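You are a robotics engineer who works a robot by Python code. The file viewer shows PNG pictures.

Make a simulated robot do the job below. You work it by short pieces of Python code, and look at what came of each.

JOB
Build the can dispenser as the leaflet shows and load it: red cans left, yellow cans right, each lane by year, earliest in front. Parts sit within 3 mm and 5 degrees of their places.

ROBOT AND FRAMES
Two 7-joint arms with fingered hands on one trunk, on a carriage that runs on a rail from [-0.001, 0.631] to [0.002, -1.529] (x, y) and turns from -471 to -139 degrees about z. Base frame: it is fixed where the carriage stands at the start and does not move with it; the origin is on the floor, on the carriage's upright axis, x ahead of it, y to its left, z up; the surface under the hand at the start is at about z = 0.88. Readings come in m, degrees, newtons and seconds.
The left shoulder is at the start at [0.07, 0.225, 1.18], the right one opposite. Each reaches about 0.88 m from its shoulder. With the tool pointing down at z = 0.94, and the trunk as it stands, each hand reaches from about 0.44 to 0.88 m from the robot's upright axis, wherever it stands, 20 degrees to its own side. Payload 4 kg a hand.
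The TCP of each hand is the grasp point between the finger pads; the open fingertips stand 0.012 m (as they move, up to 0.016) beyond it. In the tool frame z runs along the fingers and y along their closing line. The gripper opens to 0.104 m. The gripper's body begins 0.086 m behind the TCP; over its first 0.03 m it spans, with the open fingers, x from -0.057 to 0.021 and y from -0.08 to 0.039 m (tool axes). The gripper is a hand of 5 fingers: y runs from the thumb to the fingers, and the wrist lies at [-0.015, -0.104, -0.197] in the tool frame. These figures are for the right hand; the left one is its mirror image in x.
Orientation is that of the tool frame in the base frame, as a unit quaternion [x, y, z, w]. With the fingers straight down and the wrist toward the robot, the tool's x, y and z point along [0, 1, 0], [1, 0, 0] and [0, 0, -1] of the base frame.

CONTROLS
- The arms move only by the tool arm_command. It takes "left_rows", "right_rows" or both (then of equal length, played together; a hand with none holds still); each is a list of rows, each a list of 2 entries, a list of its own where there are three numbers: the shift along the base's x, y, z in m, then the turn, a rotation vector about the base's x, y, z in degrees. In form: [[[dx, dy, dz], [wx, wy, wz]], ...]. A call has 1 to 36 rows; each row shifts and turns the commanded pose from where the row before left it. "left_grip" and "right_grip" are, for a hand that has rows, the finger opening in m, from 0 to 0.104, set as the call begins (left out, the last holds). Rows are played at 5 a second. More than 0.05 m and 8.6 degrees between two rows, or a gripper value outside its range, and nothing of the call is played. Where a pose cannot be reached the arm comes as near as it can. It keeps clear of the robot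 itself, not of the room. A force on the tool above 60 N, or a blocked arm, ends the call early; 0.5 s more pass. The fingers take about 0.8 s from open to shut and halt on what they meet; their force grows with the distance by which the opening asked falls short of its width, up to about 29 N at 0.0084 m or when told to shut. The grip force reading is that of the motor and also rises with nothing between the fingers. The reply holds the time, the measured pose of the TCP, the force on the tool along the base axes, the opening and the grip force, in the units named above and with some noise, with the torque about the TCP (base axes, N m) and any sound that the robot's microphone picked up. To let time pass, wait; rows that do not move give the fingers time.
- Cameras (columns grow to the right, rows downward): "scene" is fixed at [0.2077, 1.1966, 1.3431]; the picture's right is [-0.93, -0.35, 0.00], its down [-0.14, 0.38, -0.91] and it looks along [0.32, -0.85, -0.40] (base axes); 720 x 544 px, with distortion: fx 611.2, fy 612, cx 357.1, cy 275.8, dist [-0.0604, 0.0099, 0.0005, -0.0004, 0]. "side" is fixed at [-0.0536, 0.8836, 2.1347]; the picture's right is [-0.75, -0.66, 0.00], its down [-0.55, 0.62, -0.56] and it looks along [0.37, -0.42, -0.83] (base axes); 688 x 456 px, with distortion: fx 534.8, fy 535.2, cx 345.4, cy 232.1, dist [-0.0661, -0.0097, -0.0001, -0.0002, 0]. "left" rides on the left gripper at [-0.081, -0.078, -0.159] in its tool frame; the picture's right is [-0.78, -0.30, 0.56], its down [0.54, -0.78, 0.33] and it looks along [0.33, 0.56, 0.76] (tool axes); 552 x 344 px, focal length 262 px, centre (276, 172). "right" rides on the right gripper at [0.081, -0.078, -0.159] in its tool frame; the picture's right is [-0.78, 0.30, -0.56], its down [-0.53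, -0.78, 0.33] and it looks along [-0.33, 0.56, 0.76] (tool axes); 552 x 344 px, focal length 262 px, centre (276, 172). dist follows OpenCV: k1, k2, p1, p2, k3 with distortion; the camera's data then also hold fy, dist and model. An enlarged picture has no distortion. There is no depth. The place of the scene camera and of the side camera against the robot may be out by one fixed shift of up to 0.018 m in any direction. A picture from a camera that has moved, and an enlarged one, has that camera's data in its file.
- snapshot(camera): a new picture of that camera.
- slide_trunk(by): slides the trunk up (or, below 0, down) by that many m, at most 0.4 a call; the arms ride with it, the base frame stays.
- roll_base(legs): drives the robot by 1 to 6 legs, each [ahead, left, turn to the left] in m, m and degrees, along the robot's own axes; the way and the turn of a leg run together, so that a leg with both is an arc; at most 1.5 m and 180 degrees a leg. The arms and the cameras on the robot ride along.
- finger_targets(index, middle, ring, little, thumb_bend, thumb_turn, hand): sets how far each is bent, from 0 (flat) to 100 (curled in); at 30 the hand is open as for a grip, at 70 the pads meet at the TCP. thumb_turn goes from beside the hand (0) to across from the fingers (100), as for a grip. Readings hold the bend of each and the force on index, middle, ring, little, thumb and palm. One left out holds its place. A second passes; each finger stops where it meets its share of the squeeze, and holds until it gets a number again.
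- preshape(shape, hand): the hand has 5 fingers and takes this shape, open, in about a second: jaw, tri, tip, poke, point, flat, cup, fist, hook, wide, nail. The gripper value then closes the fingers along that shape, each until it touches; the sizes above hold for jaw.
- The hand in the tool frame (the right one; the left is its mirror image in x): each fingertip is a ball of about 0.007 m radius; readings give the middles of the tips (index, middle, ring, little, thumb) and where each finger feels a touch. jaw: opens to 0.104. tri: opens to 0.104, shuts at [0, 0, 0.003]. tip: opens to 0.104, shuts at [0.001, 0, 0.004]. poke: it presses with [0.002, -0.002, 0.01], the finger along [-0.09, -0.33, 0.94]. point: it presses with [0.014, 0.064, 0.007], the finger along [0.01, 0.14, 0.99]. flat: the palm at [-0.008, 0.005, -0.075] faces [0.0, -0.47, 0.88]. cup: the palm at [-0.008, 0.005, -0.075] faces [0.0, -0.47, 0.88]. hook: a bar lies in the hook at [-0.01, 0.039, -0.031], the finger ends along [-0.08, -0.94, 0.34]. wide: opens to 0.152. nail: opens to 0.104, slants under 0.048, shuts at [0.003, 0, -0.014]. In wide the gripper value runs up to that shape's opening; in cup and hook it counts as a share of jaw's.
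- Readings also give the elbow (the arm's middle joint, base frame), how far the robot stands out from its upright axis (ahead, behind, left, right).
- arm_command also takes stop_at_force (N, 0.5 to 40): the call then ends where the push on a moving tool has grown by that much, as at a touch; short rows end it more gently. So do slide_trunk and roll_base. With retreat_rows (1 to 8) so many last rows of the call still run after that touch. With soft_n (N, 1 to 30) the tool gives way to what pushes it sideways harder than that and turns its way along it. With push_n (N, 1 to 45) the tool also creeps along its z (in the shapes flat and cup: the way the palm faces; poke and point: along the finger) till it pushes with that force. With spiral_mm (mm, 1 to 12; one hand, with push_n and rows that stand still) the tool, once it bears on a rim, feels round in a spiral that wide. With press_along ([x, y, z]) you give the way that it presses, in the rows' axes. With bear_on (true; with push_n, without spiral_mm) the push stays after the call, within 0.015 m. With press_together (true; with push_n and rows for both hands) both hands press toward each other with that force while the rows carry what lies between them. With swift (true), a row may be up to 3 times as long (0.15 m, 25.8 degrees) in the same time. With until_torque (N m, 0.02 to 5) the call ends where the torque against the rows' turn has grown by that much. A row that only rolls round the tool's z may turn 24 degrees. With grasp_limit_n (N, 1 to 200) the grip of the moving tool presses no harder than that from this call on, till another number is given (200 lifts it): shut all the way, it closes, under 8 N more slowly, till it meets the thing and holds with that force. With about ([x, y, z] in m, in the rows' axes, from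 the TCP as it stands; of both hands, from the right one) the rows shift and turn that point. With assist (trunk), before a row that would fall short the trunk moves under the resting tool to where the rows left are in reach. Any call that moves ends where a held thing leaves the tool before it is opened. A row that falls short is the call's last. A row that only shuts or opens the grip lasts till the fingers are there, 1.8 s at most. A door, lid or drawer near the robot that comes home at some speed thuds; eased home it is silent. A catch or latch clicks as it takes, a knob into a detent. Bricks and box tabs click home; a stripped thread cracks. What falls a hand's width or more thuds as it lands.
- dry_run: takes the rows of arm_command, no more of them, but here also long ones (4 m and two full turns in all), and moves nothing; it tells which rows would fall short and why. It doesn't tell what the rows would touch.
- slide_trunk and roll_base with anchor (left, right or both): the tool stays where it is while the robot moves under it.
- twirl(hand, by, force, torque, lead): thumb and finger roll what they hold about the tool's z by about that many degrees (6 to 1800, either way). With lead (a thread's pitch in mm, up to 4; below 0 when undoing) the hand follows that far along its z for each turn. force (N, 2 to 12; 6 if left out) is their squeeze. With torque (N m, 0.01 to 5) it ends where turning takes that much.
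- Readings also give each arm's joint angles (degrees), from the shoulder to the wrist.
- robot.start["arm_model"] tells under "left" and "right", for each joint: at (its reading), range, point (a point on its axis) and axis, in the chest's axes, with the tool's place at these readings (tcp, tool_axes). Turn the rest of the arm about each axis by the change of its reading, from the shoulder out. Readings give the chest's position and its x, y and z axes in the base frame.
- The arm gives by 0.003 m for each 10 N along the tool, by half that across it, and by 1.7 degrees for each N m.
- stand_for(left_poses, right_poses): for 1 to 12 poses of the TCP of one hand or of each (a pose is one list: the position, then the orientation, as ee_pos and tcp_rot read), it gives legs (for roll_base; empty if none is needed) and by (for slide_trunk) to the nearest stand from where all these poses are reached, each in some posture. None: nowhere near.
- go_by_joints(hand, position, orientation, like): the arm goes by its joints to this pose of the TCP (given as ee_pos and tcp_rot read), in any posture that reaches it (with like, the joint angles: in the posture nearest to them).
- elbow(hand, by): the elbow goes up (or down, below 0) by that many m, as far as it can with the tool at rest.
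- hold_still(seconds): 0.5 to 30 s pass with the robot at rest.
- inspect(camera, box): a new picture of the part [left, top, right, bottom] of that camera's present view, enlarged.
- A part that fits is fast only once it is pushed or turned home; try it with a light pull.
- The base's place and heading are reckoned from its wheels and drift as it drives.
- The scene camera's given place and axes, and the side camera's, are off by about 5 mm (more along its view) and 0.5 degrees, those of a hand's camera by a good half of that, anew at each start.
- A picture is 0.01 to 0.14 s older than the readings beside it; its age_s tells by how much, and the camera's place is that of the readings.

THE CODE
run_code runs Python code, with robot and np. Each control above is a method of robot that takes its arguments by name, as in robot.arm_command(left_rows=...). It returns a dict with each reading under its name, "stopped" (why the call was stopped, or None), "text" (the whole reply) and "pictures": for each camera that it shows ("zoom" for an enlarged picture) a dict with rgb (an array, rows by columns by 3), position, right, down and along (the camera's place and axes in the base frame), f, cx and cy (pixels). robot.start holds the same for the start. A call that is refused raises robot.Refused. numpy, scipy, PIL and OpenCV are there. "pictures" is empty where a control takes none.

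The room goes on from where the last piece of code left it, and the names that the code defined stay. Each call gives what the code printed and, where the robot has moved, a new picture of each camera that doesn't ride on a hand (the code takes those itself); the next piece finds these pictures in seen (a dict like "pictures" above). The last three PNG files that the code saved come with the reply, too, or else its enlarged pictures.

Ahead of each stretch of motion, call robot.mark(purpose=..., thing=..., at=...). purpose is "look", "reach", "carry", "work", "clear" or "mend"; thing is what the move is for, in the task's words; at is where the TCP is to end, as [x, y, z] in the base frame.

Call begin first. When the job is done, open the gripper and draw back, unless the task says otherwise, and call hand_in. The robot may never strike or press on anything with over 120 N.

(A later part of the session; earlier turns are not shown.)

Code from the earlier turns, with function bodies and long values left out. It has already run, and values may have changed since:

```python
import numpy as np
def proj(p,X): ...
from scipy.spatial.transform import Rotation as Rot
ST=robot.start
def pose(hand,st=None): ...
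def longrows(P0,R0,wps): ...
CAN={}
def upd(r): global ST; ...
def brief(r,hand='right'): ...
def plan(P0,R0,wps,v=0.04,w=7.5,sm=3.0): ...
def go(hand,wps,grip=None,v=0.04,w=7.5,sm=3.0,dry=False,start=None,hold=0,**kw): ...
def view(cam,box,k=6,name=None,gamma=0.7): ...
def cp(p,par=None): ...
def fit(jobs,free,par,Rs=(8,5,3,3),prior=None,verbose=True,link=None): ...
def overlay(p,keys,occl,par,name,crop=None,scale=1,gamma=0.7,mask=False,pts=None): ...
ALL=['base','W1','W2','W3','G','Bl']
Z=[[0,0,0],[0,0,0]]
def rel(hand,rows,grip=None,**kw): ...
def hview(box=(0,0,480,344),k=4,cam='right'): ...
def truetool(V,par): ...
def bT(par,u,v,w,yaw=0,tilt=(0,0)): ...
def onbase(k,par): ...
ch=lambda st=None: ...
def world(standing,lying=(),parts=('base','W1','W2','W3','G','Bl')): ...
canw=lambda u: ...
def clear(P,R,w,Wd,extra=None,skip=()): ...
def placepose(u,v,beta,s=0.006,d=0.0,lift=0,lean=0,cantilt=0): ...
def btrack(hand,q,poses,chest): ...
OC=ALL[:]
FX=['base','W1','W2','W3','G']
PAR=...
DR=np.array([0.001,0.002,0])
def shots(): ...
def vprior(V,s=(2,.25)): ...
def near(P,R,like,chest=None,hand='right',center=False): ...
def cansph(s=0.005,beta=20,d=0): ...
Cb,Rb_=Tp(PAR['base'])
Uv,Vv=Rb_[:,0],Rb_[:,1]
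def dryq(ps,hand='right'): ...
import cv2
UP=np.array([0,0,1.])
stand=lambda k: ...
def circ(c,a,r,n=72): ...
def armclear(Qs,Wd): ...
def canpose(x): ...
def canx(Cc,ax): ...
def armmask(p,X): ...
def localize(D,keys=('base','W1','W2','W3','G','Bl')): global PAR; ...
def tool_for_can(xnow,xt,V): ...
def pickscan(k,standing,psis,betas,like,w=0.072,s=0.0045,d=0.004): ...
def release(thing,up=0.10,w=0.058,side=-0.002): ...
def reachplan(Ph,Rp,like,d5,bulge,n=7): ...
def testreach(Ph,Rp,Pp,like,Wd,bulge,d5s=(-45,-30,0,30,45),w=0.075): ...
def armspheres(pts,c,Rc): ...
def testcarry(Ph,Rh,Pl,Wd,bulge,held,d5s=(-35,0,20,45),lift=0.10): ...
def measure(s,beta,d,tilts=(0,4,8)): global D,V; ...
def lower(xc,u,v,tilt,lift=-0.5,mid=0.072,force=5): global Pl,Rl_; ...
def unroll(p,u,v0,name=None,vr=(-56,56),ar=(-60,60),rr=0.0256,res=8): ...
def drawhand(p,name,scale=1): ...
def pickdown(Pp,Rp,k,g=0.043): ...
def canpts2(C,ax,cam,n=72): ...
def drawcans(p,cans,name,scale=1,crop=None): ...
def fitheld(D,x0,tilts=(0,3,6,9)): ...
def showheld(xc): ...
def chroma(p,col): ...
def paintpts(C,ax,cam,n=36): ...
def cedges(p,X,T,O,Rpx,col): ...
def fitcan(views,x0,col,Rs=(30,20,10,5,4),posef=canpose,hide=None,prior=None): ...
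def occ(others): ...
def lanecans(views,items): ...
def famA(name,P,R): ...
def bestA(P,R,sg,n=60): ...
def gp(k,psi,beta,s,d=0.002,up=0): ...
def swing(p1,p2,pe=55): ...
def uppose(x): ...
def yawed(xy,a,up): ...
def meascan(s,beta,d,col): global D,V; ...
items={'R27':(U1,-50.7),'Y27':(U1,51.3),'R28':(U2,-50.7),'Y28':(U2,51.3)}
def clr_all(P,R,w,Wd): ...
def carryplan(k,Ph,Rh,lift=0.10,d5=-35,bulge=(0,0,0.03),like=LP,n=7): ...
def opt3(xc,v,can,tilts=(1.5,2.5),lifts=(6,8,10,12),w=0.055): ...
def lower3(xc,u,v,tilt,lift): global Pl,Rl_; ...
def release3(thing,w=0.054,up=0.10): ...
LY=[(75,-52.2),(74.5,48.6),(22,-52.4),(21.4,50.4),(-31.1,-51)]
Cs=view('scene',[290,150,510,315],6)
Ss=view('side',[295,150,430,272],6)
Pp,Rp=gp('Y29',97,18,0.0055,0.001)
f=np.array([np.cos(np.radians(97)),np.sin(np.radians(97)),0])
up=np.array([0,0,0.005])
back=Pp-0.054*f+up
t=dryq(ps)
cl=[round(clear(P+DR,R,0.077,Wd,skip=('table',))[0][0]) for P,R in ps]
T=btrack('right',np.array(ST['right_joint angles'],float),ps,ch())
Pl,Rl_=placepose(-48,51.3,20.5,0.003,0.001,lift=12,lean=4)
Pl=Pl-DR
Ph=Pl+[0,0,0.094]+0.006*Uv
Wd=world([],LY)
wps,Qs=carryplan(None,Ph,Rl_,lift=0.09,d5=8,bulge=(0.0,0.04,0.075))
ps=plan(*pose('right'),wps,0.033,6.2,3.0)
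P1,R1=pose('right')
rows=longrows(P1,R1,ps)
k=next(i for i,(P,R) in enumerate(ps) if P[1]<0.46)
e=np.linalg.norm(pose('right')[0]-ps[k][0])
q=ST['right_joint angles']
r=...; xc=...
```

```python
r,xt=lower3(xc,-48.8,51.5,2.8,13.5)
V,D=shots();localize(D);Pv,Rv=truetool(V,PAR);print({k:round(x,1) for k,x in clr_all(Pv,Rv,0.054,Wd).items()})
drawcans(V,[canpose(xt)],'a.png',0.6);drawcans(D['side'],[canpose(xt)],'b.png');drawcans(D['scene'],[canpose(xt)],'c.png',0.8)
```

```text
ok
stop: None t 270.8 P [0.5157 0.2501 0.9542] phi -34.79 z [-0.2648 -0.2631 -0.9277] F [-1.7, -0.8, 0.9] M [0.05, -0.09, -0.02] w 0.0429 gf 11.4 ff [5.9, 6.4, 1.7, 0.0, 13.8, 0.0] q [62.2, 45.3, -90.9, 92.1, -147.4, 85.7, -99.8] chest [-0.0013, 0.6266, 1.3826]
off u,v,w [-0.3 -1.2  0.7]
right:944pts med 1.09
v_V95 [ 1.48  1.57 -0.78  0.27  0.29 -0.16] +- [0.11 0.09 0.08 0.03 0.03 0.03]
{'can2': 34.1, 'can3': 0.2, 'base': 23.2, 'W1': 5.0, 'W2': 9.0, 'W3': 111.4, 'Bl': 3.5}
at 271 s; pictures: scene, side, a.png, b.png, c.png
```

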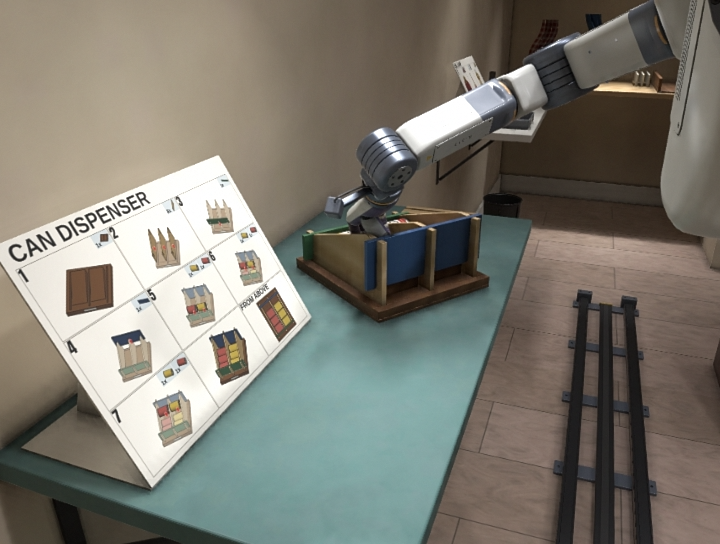

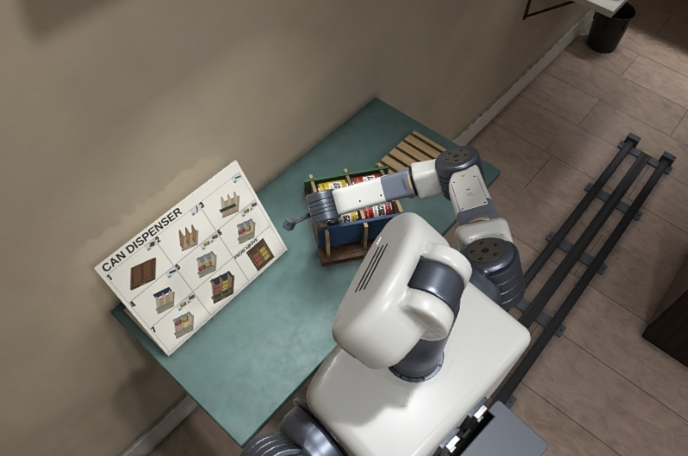

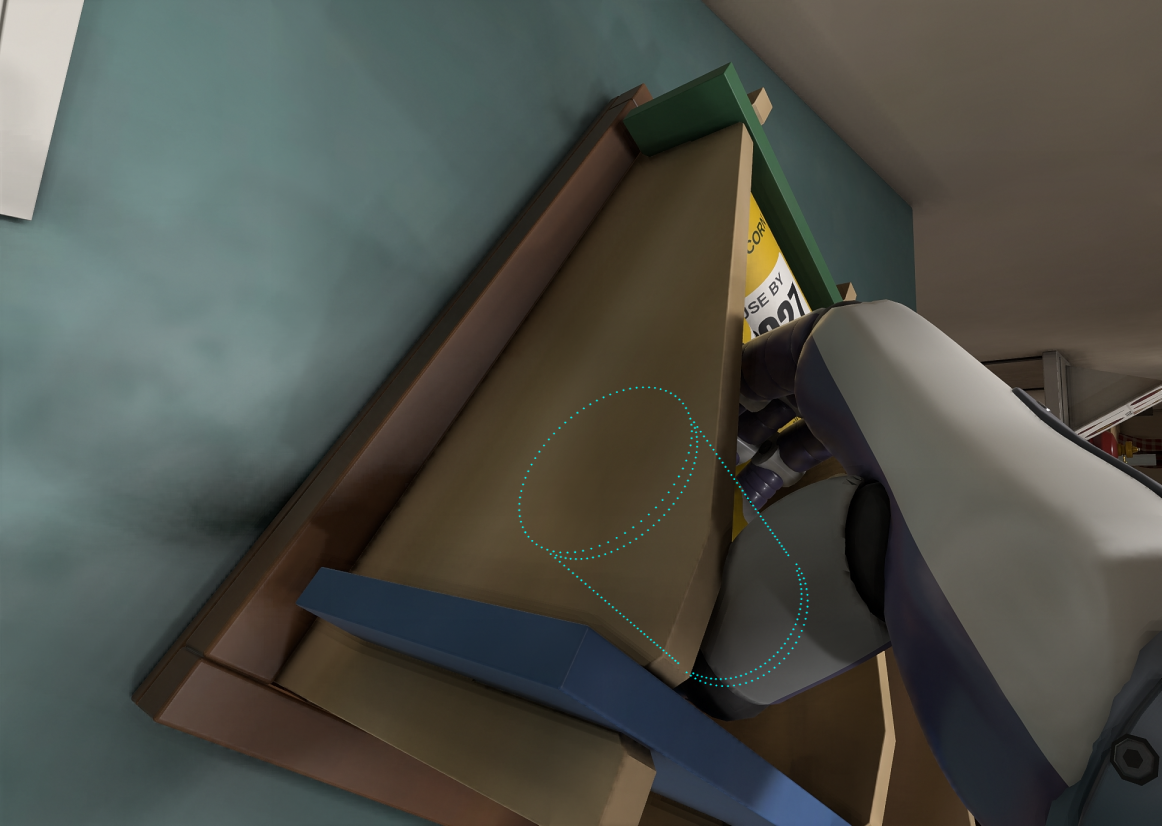

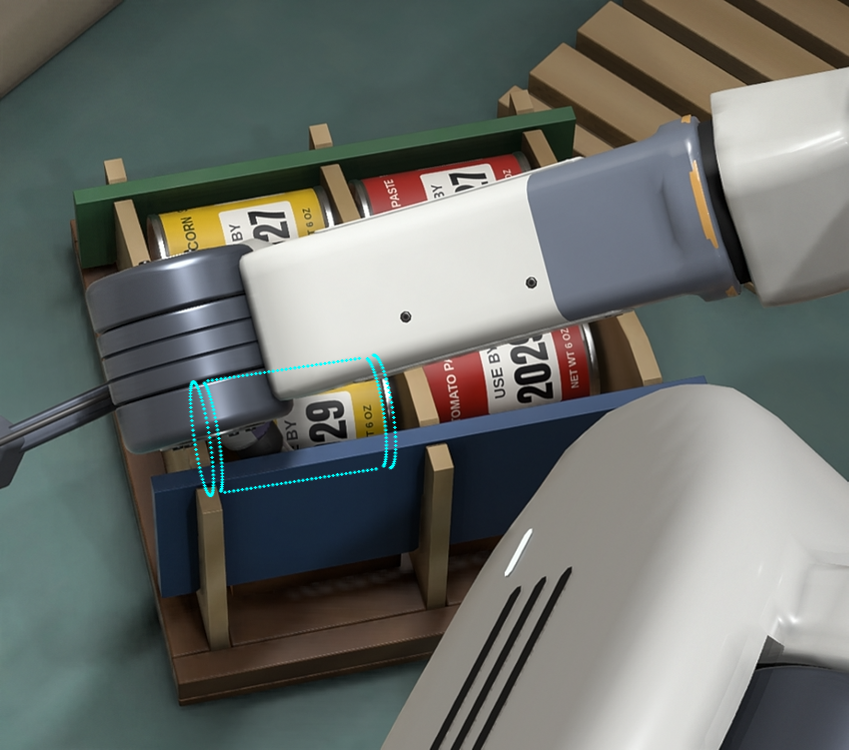

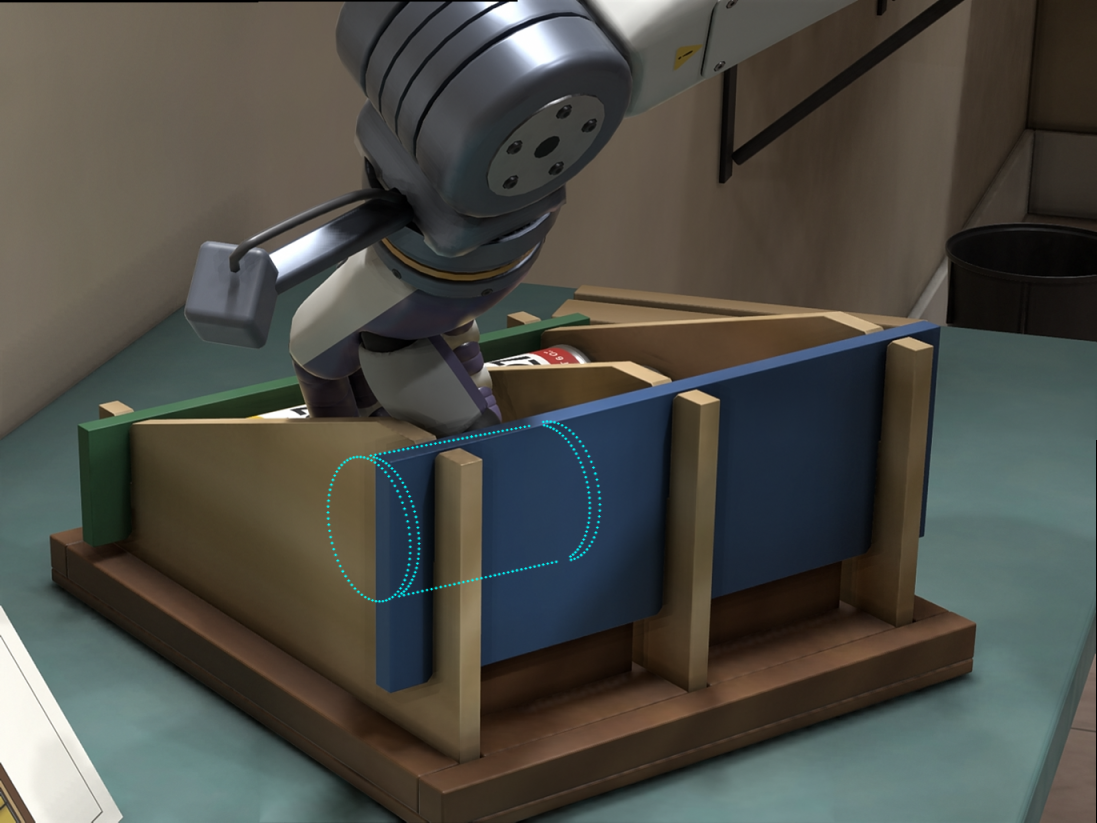

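```python
r=release3('yellow 2029 can',w=0.0535,up=0.105)
V,D=shots();localize(D);S=D['side']
items['Y29']=(-30.5,51.3)
o=lanecans([V,S],items)
cs=[canpose([x[0],x[1],canw(x[0]),x[2],0]) for x in o.values()]
drawcans(S,cs,'a.png');drawcans(V,cs,'b.png',0.6);overlay(D['scene'],ALL,OC,PAR,'c.png',scale=0.8)
```

```text
stop: None t 272.2 P [0.5153 0.2505 0.9543] phi -34.86 z [-0.2632 -0.2664 -0.9272] F [-1.7, 0.0, 1.9] M [0.0, -0.07, -0.01] w 0.0548 gf 0.0 ff [0.3, 2.4, 0.1, 0.0, 0.6, 0.0] q [62.1, 45.3, -90.9, 92.1, -147.5, 85.7, -99.7] chest [-0.0016, 0.6269, 1.3826]
[ 0.0339  0.0343  0.0349  0.0298 -0.0375] []
stop: None t 274.1 P [0.5256 0.2432 1.058 ] phi -34.87 z [-0.2642 -0.2647 -0.9274] F [-0.5, 0.0, 0.7] M [0.0, -0.02, -0.02] w 0.0537 gf 0.1 ff [0.0, 0.0, 0.0, 0.0, 0.1, 0.0] q [71.4, 49.6, -86.8, 99.4, -140.0, 94.3, -106.2] chest [-0.001, 0.6261, 1.3823]
right:1393pts med 0.59
v_V96 [-1.15  1.69 -0.98  0.06  0.    0.05] +- [0.14 0.12 0.14 0.03 0.03 0.02]
R27 fit [ 74.7 -52.4  -0.4] [('right', 27), ('side', 12)] med 0.45
Y27 fit [74.5 48.   0.1] [('right', 82), ('side', 8)] med 0.51
R28 fit [ 21.8 -52.3   0.2] [('right', 33), ('side', 54)] med 0.47
Y28 fit [21.7 50.1 -0.3] [('right', 33), ('side', 46)] med 0.48
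R29 fit [-30.7 -51.1   0. ] [('right', 0), ('side', 65)] med 0.05
Y29 fit [-31.   50.8  -0.2] [('right', 83), ('side', 72)] med 0.82
at 274 s; pictures: scene, side, a.png, b.png, c.png
```

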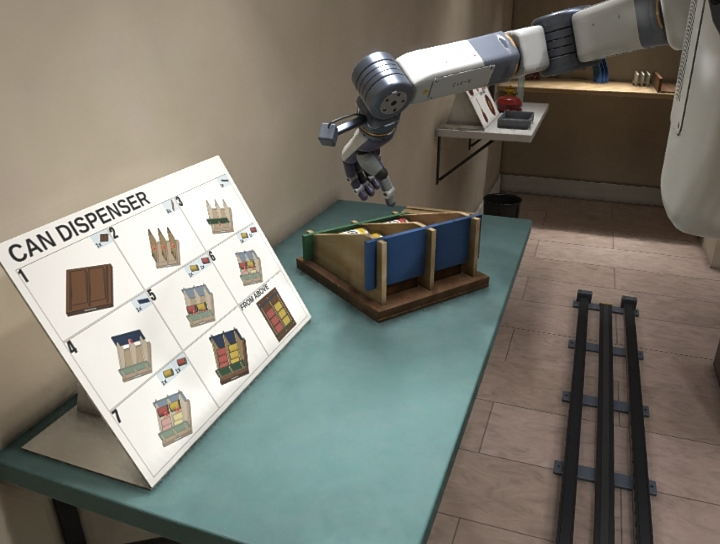

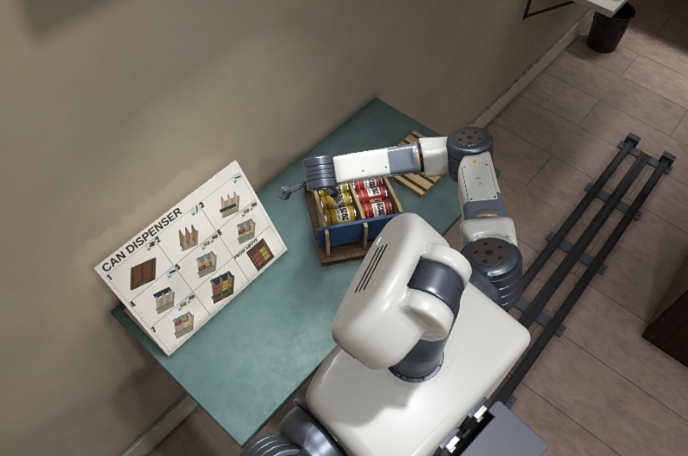

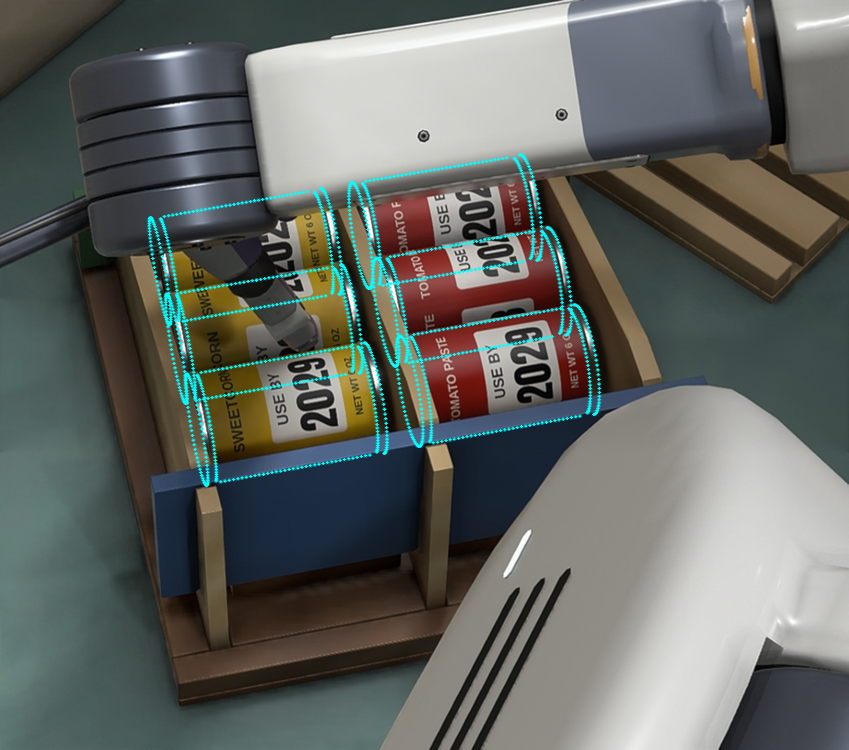

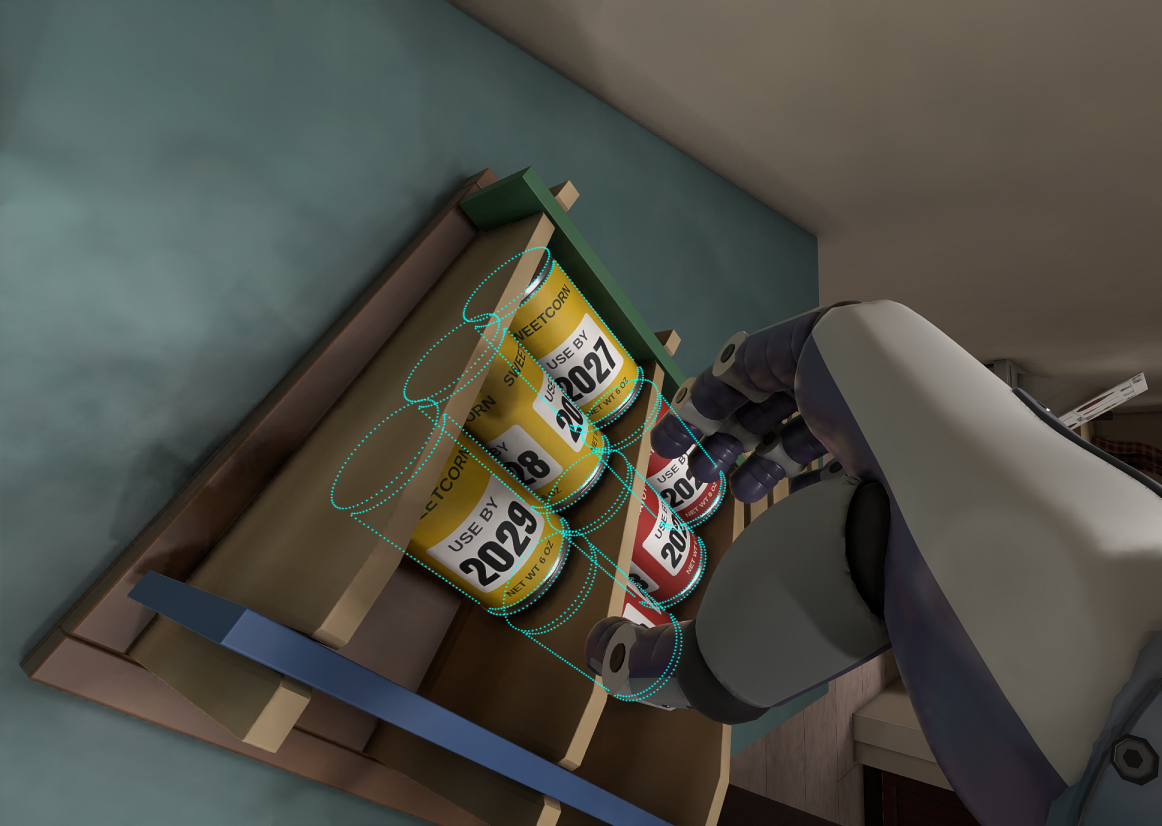

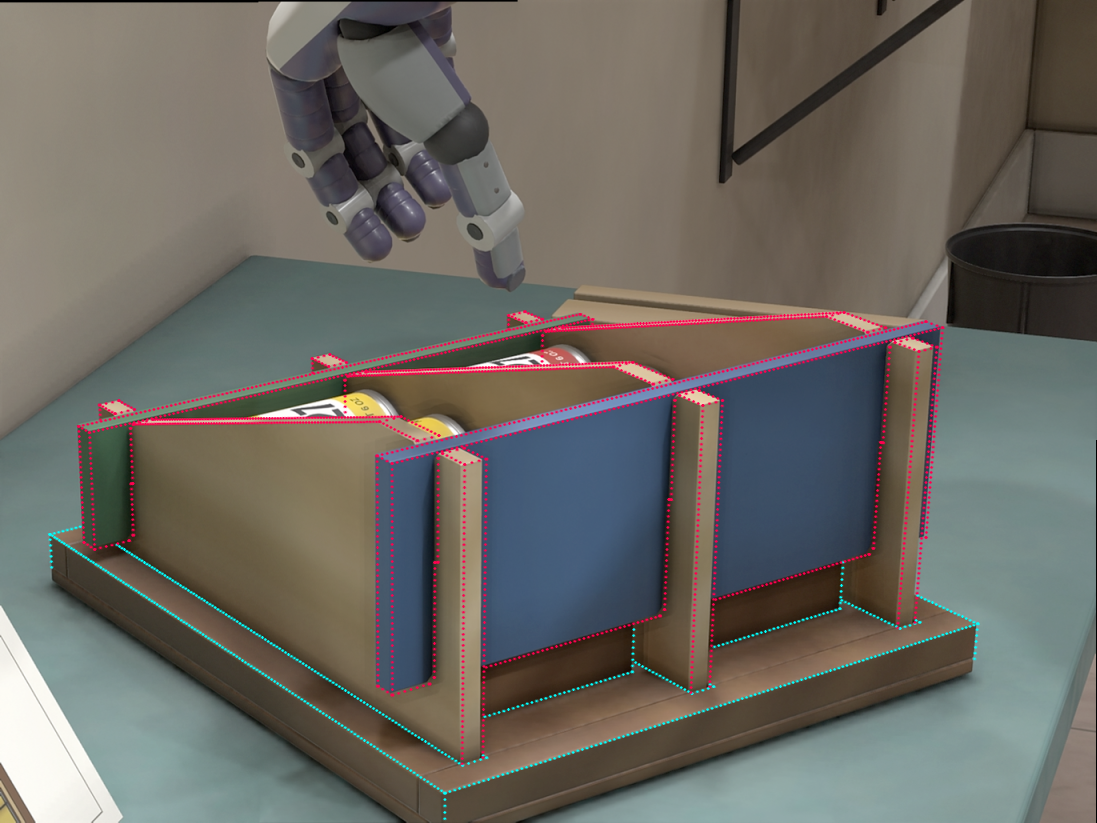

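```python
print(FX,OC,ALL)
def nocan(p):
    c=cp(p);H=[]
    for Cc,ax in cs:
        X=np.r_[circ(Cc+ax*0.043,ax,0.0268,24),circ(Cc-ax*0.043,ax,0.0268,24)];H.append([tuple(map(int,x)) for x in cv2.convexHull(proj(c,X).astype(np.float32))[:,0]])
    return H
```

```text
['base', 'W1', 'W2', 'W3', 'G'] ['base', 'W1', 'W2', 'W3', 'G', 'Bl'] ['base', 'W1', 'W2', 'W3', 'G', 'Bl']
at 274 s; pictures: none, as the robot has not moved
```

```python
for p in (V,S):
    p['hide']=p.get('hide',[])+nocan(p)
    for kk in [k for k in p if k in('mask','mk','_mask')]: del p[kk]
D['scene']['hide']=[]
for p in D.values(): print([k for k in p.keys()])
PF=fit([(D[c],ALL,OC) for c in('right','scene','side')],{'W1':None,'W2':None,'W3':None,'G':None,'Bl':None,'base':[0,1,5],'v_'+V['id']:None},PAR,Rs=(6,4,3),prior=vprior(V,(1,.12)))
for k in('W1','W2','W3','G','Bl'):
    p_,r_=onbase(k,PF);print(k,p_.round(1),Rot.from_matrix(r_).as_euler('xyz',degrees=True).round(2))
```

```text
['position', 'right', 'down', 'along', 'f', 'cx', 'cy', 'rgb', 'cam', 'st', 'id', 'hide', 'lab', '_chR', '_chY']
['position', 'right', 'down', 'along', 'f', 'cx', 'cy', 'rgb', 'cam', 'st', 'hide']
['position', 'right', 'down', 'along', 'f', 'cx', 'cy', 'rgb', 'cam', 'st', '_chR', '_chY', 'hide']
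right:1124pts med 0.42  scene:1641pts med 0.33  side:443pts med 0.53
W1 [583.05 262.23 886.64   0.35   0.02 143.83] +- [0.18 0.25 0.14 0.14 0.07 0.06]
W2 [522.82 179.97 886.8    0.09  -0.05 143.74] +- [0.22 0.29 0.15 0.17 0.07 0.1 ]
W3 [462.89  96.59 886.53   0.2   -0.02 143.71] +- [0.34 0.51 0.17 0.21 0.09 0.17]
G [608.04 117.46 908.8   -0.56   0.04  53.86] +- [0.59 0.52 0.26 0.59 0.16 0.32]
Bl [438.15 242.17 926.96  -0.14   0.05  53.96] +- [0.11 0.19 0.1  0.11 0.06 0.05]
base [522.52 179.72 901.22   0.     0.   -36.04] +- [0.11 0.12 0.05]
v_V96 [ 0.98  2.27 -0.32  0.01  0.17 -0.07] +- [0.29 0.32 0.26 0.07 0.06 0.04]
W1 [  0.4 102.3 -14.6] [  0.35   0.02 179.88]
W2 [  0.1   0.4 -14.4] [  0.09  -0.05 179.78]
W3 [   0.7 -102.3  -14.7] [  0.2   -0.02 179.75]
G [105.8  -0.    7.6] [-0.56  0.04 89.91]
Bl [-105.     0.9   25.7] [-0.14  0.05 90.  ]
at 274 s; pictures: none, as the robot has not moved
```

```python
TIP=np.array([0.002,-0.002,0.010]);FD=np.array([-0.09,-0.33,0.94]);FD/=np.linalg.norm(FD)
def pokepose(u,v,w,beta,lean):
    _,R=placepose(u,v,beta,0,0,lean=lean);Pt=bT(PAR,u,v,w)[0];c=TIP-0.007*FD
    return Pt+[0,0,0.007]-R@c-DR,R
utop=74.5;wtop=canw(utop)+25.8;print(wtop)
for beta,lean in((0,-18),(5,-15),(10,-12)):
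    Pk,Rk=pokepose(utop-1,47,wtop+4,beta,lean);wps=[(Pk+[0,0,0.06],Rk),(Pk,Rk)]
    q,e,m=near(Pk,Rk,ST['right_joint angles'],center=True)
    print(beta,lean,'finger dir uvw',(Rb_.T@Rk@FD).round(2),dryq(plan(*pose('right'),wps,0.025,6,2)),q.round(0),round(m),clear(Pk+DR,Rk,0.0,world([],LY+[(-31,50.8)]),skip=('can1',))[:4],armclear(q[None],Wd))
```

```text
55.27722
0 -18 finger dir uvw [-0.02 -0.09 -1.  ] ok [  80.   50. -122.   86. -164.   55.  -63.] 0 [(8.1, 'W2', 'ring'), (15.0, 'G', 'middle'), (15.4, 'can3', 'thumb'), (24.5, 'can0', 'little')] (92, 'Bl')
5 -15 finger dir uvw [-0.08 -0.17 -0.98] ok [  77.   49. -114.   84. -160.   59.  -74.] 4 [(9.6, 'W2', 'ring'), (15.4, 'G', 'middle'), (16.7, 'can3', 'thumb'), (26.9, 'can0', 'ring')] (100, 'Bl')
10 -12 finger dir uvw [-0.13 -0.25 -0.96] ok [  77.   46. -112.   81. -153.   62.  -82.] 11 [(11.4, 'W2', 'ring'), (15.1, 'G', 'index'), (17.8, 'can3', 'thumb'), (28.6, 'can0', 'ring')] (107, 'Bl')
at 274 s; pictures: scene, side
```

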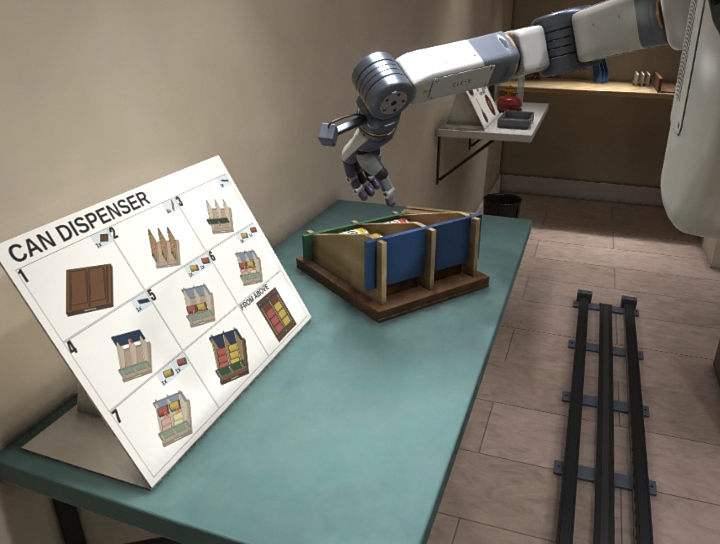

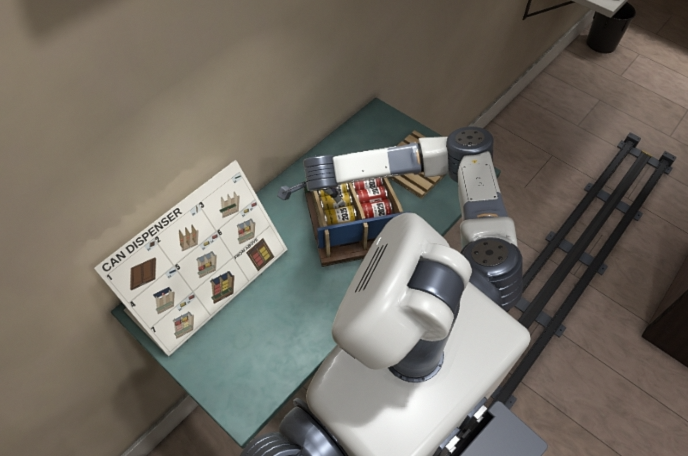

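```python
Pk,Rk=pokepose(utop-1,52,wtop+4,10,-12)
robot.mark(purpose='reach',thing='yellow 2027 can, to centre it in its lane',at=[float(x) for x in Pk])
r=upd(robot.preshape(shape='poke',hand='right'));tips=np.array(r['right_fingertips']);print(tips.round(4),r['right_bend'])
X=tips@Rk.T+Pk+DR;W6=world([],LY+[(-31,50.8)])
cl=[min((round(float(f(x[None])[0]*1000-8)),n) for n,f in W6.items()) for x in X];print(cl,[(Rb_.T@(x-Cb)*1000).round(1) for x in X])
if min(c[0] for c in cl[1:])>8 and cl[0][0]>=1:
    P1,R1=pose('right');wps=[(Pk+[0,0,0.055],Rk),(Pk+[0,0,0.012],Rk,0.015),(Pk,Rk,0.006)]
    print(dryq(plan(P1,R1,wps,0.028,6,2.5)))
    r=go('right',wps,v=0.028,w=6,sm=2.5,hold=1);print((Rb_.T@(pose('right')[0]-Pk)*1000).round(1))
    V,D=shots();localize(D);S=D['side'];Pv,Rv=truetool(V,PAR);print('tip centre uvw',(Rb_.T@(Pv+Rv@np.array(ST['right_fingertips'])[0]-Cb)*1000).round(1))
    drawcans(V,cs,'a.png',0.6);drawcans(D['scene'],cs[1:2],'b.png',0.8);drawcans(S,cs[1:2],'c.png')
```

```text
[[ 0.0025  0.0036  0.0033]
 [-0.0087 -0.0032 -0.0448]
 [-0.0251 -0.0071 -0.0508]
 [-0.0394 -0.0088 -0.0563]
 [ 0.0096  0.0013 -0.0386]] [70.0, 92.0, 92.0, 93.0, 100.0, 95.0]
[(3, 'can1'), (51, 'can1'), (49, 'W2'), (49, 'W2'), (41, 'W1')] [array([76.7, 51.9, 67.1]), array([ 59.8,  49.2, 113.9]), array([ 54.1,  34.1, 121.7]), array([ 50.8,  21. , 129.1]), array([ 66.1,  66.2, 105.8])]
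ok
stop: None t 278.6 P [0.6096 0.1741 0.9723] phi -36.13 z [ 0.0594 -0.2669 -0.9619] F [-0.7, 0.5, 0.3] M [-0.02, -0.01, -0.02] w 0.0003 gf 0.0 ff [0.0, 0.0, 0.1, 0.0, 0.0, 0.1] q [61.9, 47.6, -88.7, 80.6, -160.7, 67.0, -93.1] chest [-0.0013, 0.6262, 1.3823]
[ 1.2 -0.7  1.1]
right:1123pts med 0.56
v_V97 [-0.9   1.2   0.69  0.17  0.07 -0.14] +- [0.42 0.24 0.19 0.04 0.08 0.05]
tip centre uvw [73.2 49.4 67.9]
at 279 s; pictures: scene, side, a.png, b.png, c.png
```

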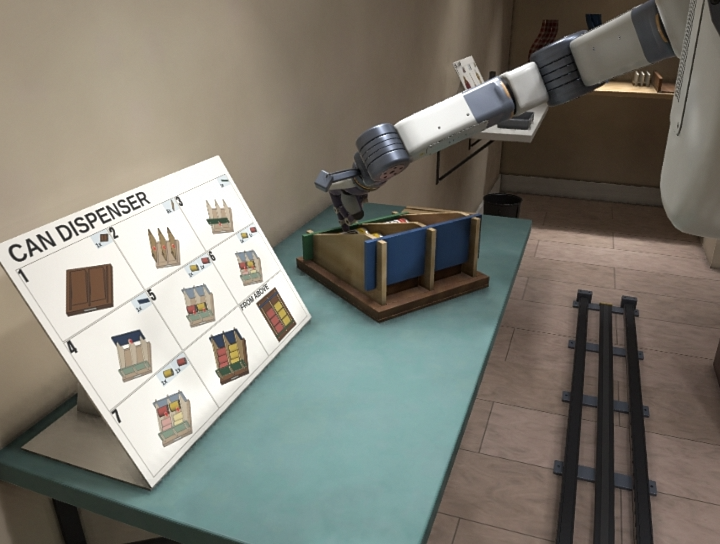

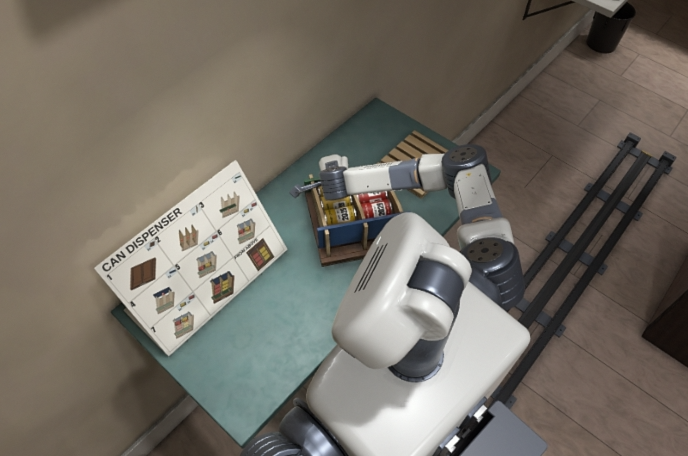

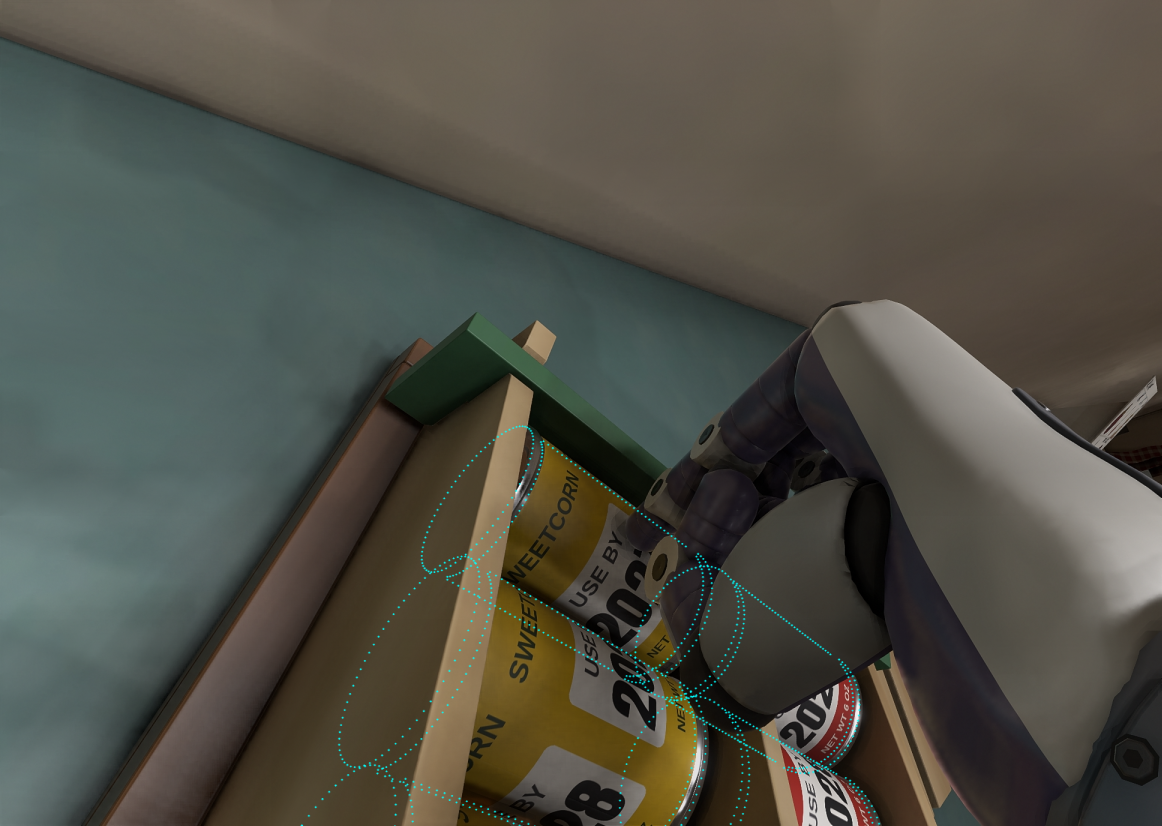

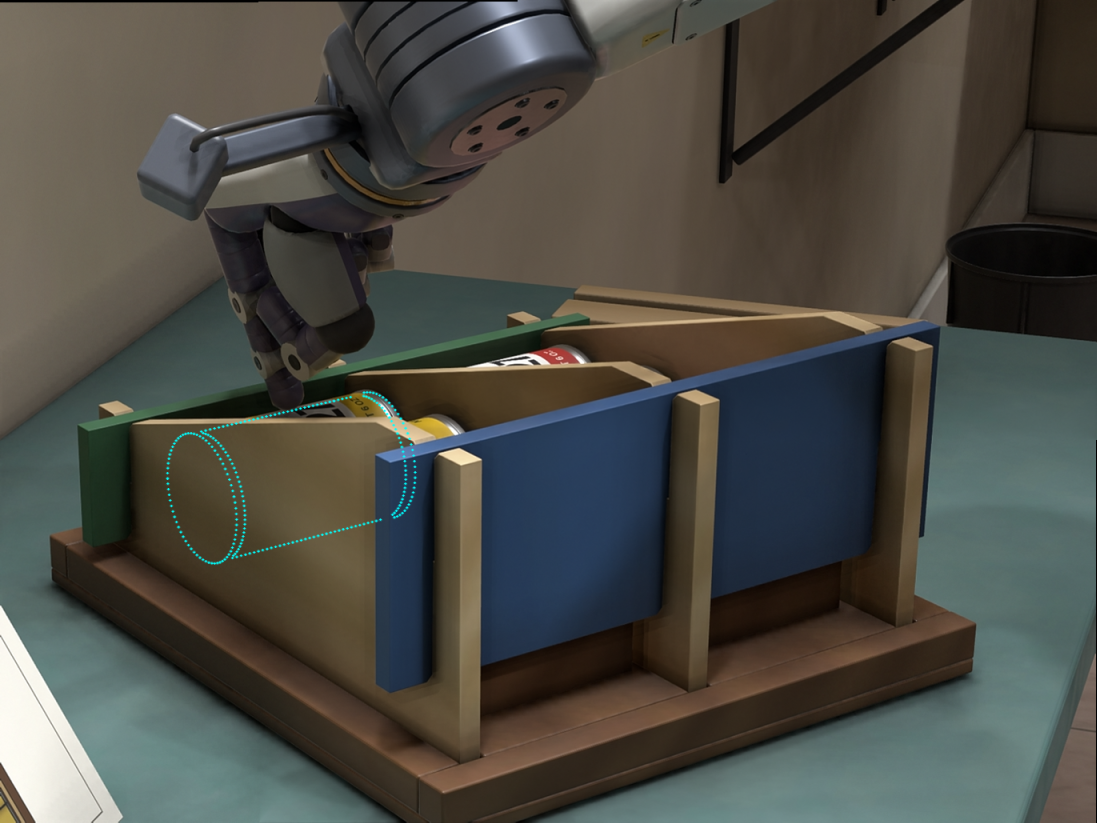

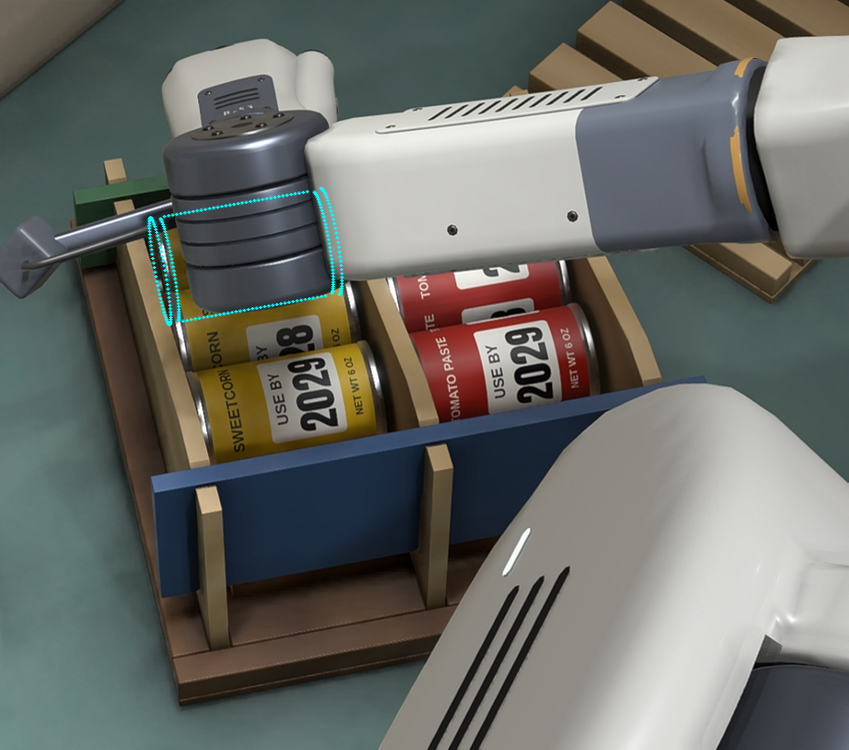

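```python
P1,R1=pose('right')
robot.mark(purpose='work',thing='yellow 2027 can, slid to the middle of its lane',at=[float(x) for x in P1+0.004*Vv-[0,0,0.007]])
r=rel('right',[([0,0,-0.002],[0,0,0]),Z,Z,Z],push_n=6,press_along=[0,0,-1])
print((Rb_.T@(pose('right')[0]-P1)*1000).round(1),r['right_touch'])
if r['stopped'] is None and r['right_finger forces'][0]>3:
    r=rel('right',[(0.0011*Vv,[0,0,0])]*4+[Z,Z],push_n=6,press_along=[0,0,-1]);print((Rb_.T@(pose('right')[0]-P1)*1000).round(1),(Rb_.T@np.array(r['right_contact_force'])).round(1))
V,D=shots();localize(D);S=D['side']
o=lanecans([V,D['scene']],items)
drawcans(V,cs,'a.png',1,(500,500,1400,1376));drawcans(D['scene'],cs[1:2],'b.png',2,(150,350,650,700))
```

```text
stop: None t 279.9 P [0.6099 0.1749 0.9696] phi -36.3 z [ 0.067  -0.2651 -0.9619] F [0.3, 0.0, 5.2] M [-0.01, -0.04, 0.01] w 0.0003 gf 0.1 ff [5.5, 0.1, 0.1, 0.1, 0.1, 0.1] q [61.7, 47.3, -88.7, 79.9, -161.1, 66.6, -92.8] chest [-0.0014, 0.6278, 1.383]
[-0.2  0.8 -2.7] [[0.0048, 0.0034, 0.0097], None, None, None, None]
stop: None t 281.3 P [0.6105 0.176  0.9693] phi -36.26 z [ 0.0625 -0.2694 -0.961 ] F [-0.6, -1.6, 6.0] M [-0.04, -0.02, 0.0] w 0.0003 gf 0.0 ff [5.9, 0.1, 0.1, 0.0, 0.1, 0.0] q [61.7, 46.7, -88.7, 79.6, -161.1, 66.9, -92.7] chest [-0.0017, 0.6276, 1.383]
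[-0.4  2.1 -3. ] [ 0.5 -1.6  6. ]
right:1127pts med 0.38
v_V98 [-0.18  1.24  0.25  0.04  0.06 -0.16] +- [0.44 0.27 0.2  0.04 0.07 0.05]
R27 fit [ 73.6 -53.2   2.8] [('right', 18), ('scene', 10)] med 0.34
Y27 fit [76.4 48.1  0.6] [('right', 34), ('scene', 13)] med 0.49
R28 fit [ 19.6 -53.7   4.2] [('right', 13), ('scene', 0)] med 0.13
Y28 fit [22.7 49.7 -0. ] [('right', 28), ('scene', 9)] med 0.48
R29 numpy/_core/fromnumeric.py:3860: RuntimeWarning: Mean of empty slice.
  return _methods._mean(a, axis=axis, dtype=dtype,
numpy/_core/_methods.py:144: RuntimeWarning: invalid value encountered in scalar divide
  ret = ret.dtype.type(ret / rcount)
fit [-30.5 -50.7   0. ] [('right', 0), ('scene', 0)] med nan
Y29 fit [-39.1 345.6   1.7] [('right', 3), ('scene', 0)] med 0.0
at 281 s; pictures: scene, side, a.png, b.png
```

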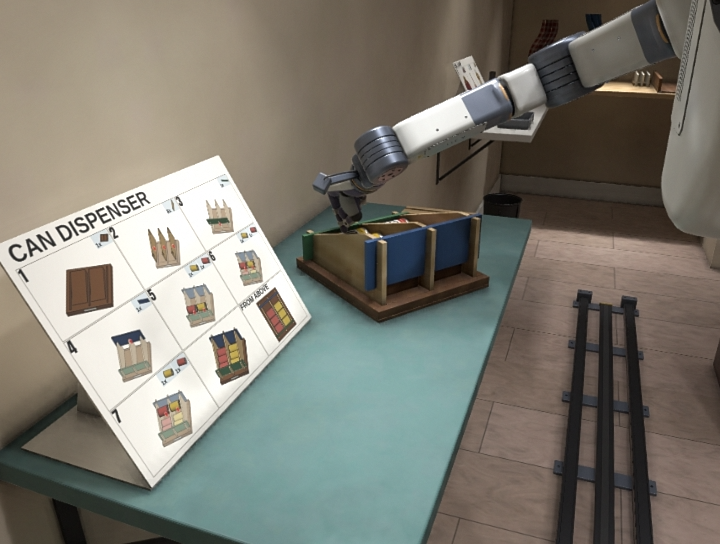

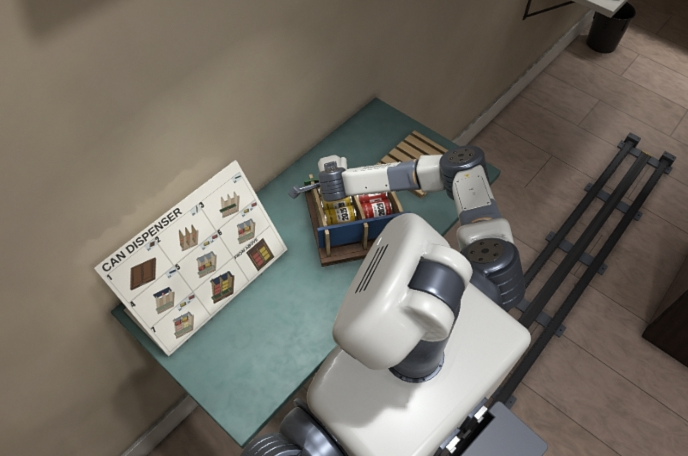

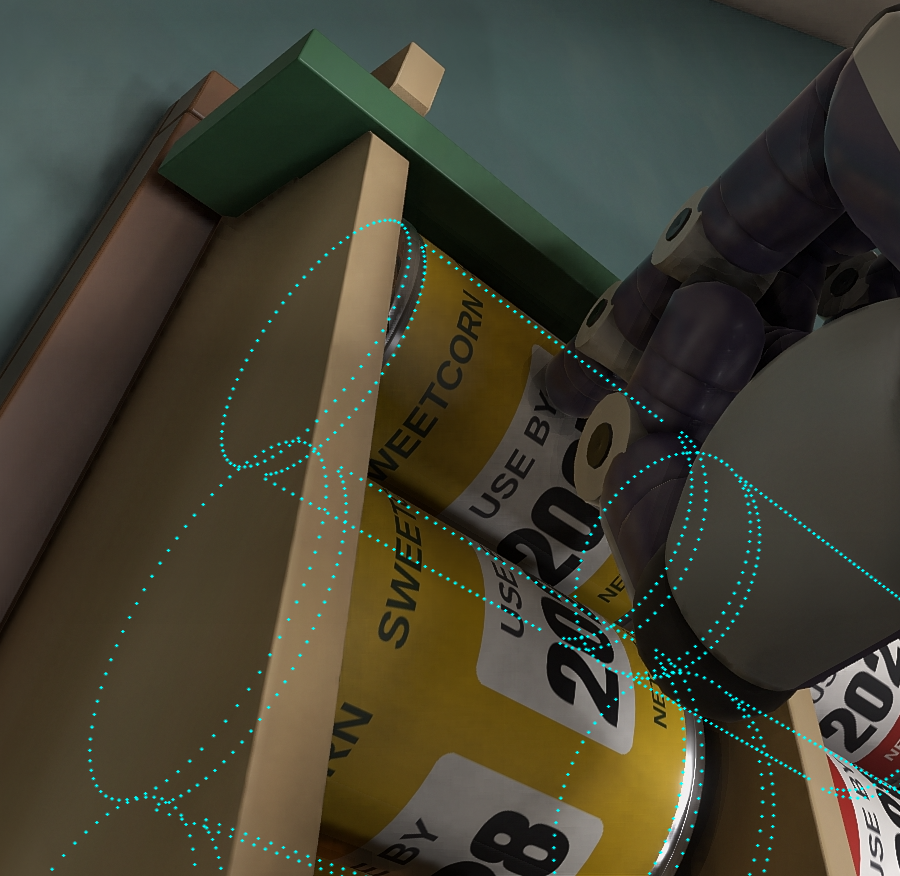

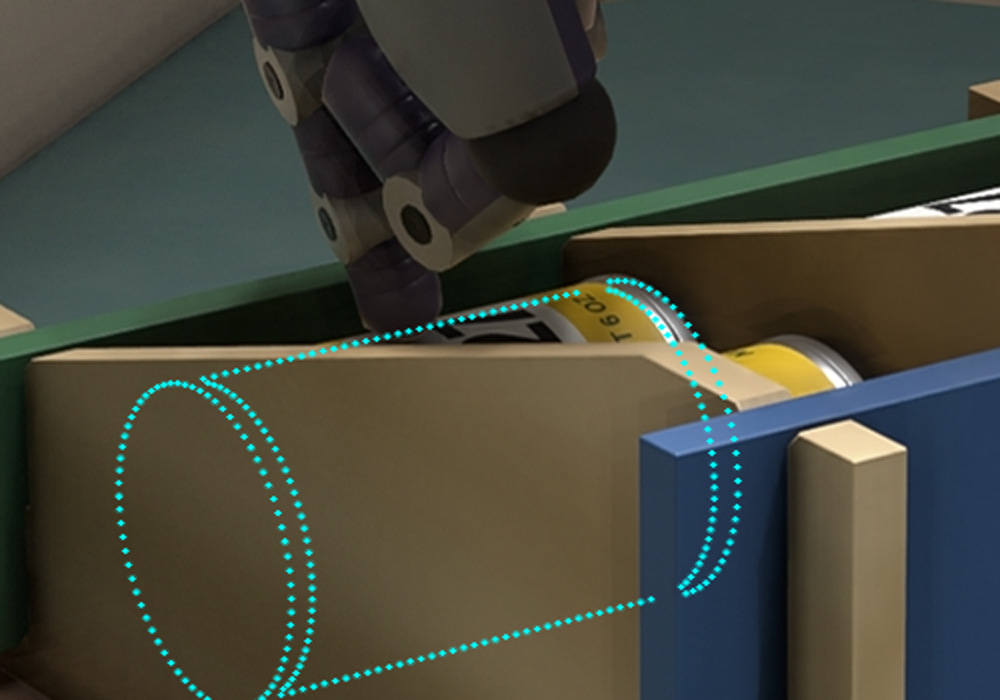

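```python
def y27():
    global V,D
    V,D=shots();localize(D)
    others=[[21.7,50.1,canw(21.7),0,0]]
    return fitcan([V,D['scene']],[75,49.5,0],'Y',Rs=(20,14,8,4),posef=lambda x:canpose([x[0],x[1],canw(x[0]),x[2],0]),hide=occ(others))
r=rel('right',[(0.00125*Vv,[0,0,0])]*4+[Z,Z],push_n=6,press_along=[0,0,-1]);print((Rb_.T@(pose('right')[0]-P1)*1000).round(1),(Rb_.T@np.array(r['right_contact_force'])).round(1))
x=y27();c27=[canpose([x[0],x[1],canw(x[0]),x[2],0])]
drawcans(V,c27,'a.png',1,(500,500,1400,1376));drawcans(D['scene'],c27,'b.png',2,(150,350,650,700))
```

```text
stop: None t 283.0 P [0.6147 0.1823 0.9694] phi -36.11 z [ 0.0629 -0.2695 -0.961 ] F [-1.7, -1.0, 5.2] M [-0.02, 0.01, 0.0] w 0.0003 gf 0.1 ff [5.3, 0.0, 0.1, 0.0, 0.1, 0.0] q [61.8, 46.0, -88.7, 79.0, -161.1, 67.1, -92.8] chest [-0.0021, 0.6264, 1.3822]
[-0.7  9.6 -2.9] [-0.8 -1.8  5.2]
right:1090pts med 0.48
v_V99 [-0.3   2.3  -0.42  0.03  0.12 -0.18] +- [0.39 0.22 0.17 0.04 0.07 0.04]
fit [75.8 48.4  0.9] [('right', 27), ('scene', 12)] med 0.42
at 283 s; pictures: scene, side, a.png, b.png
```

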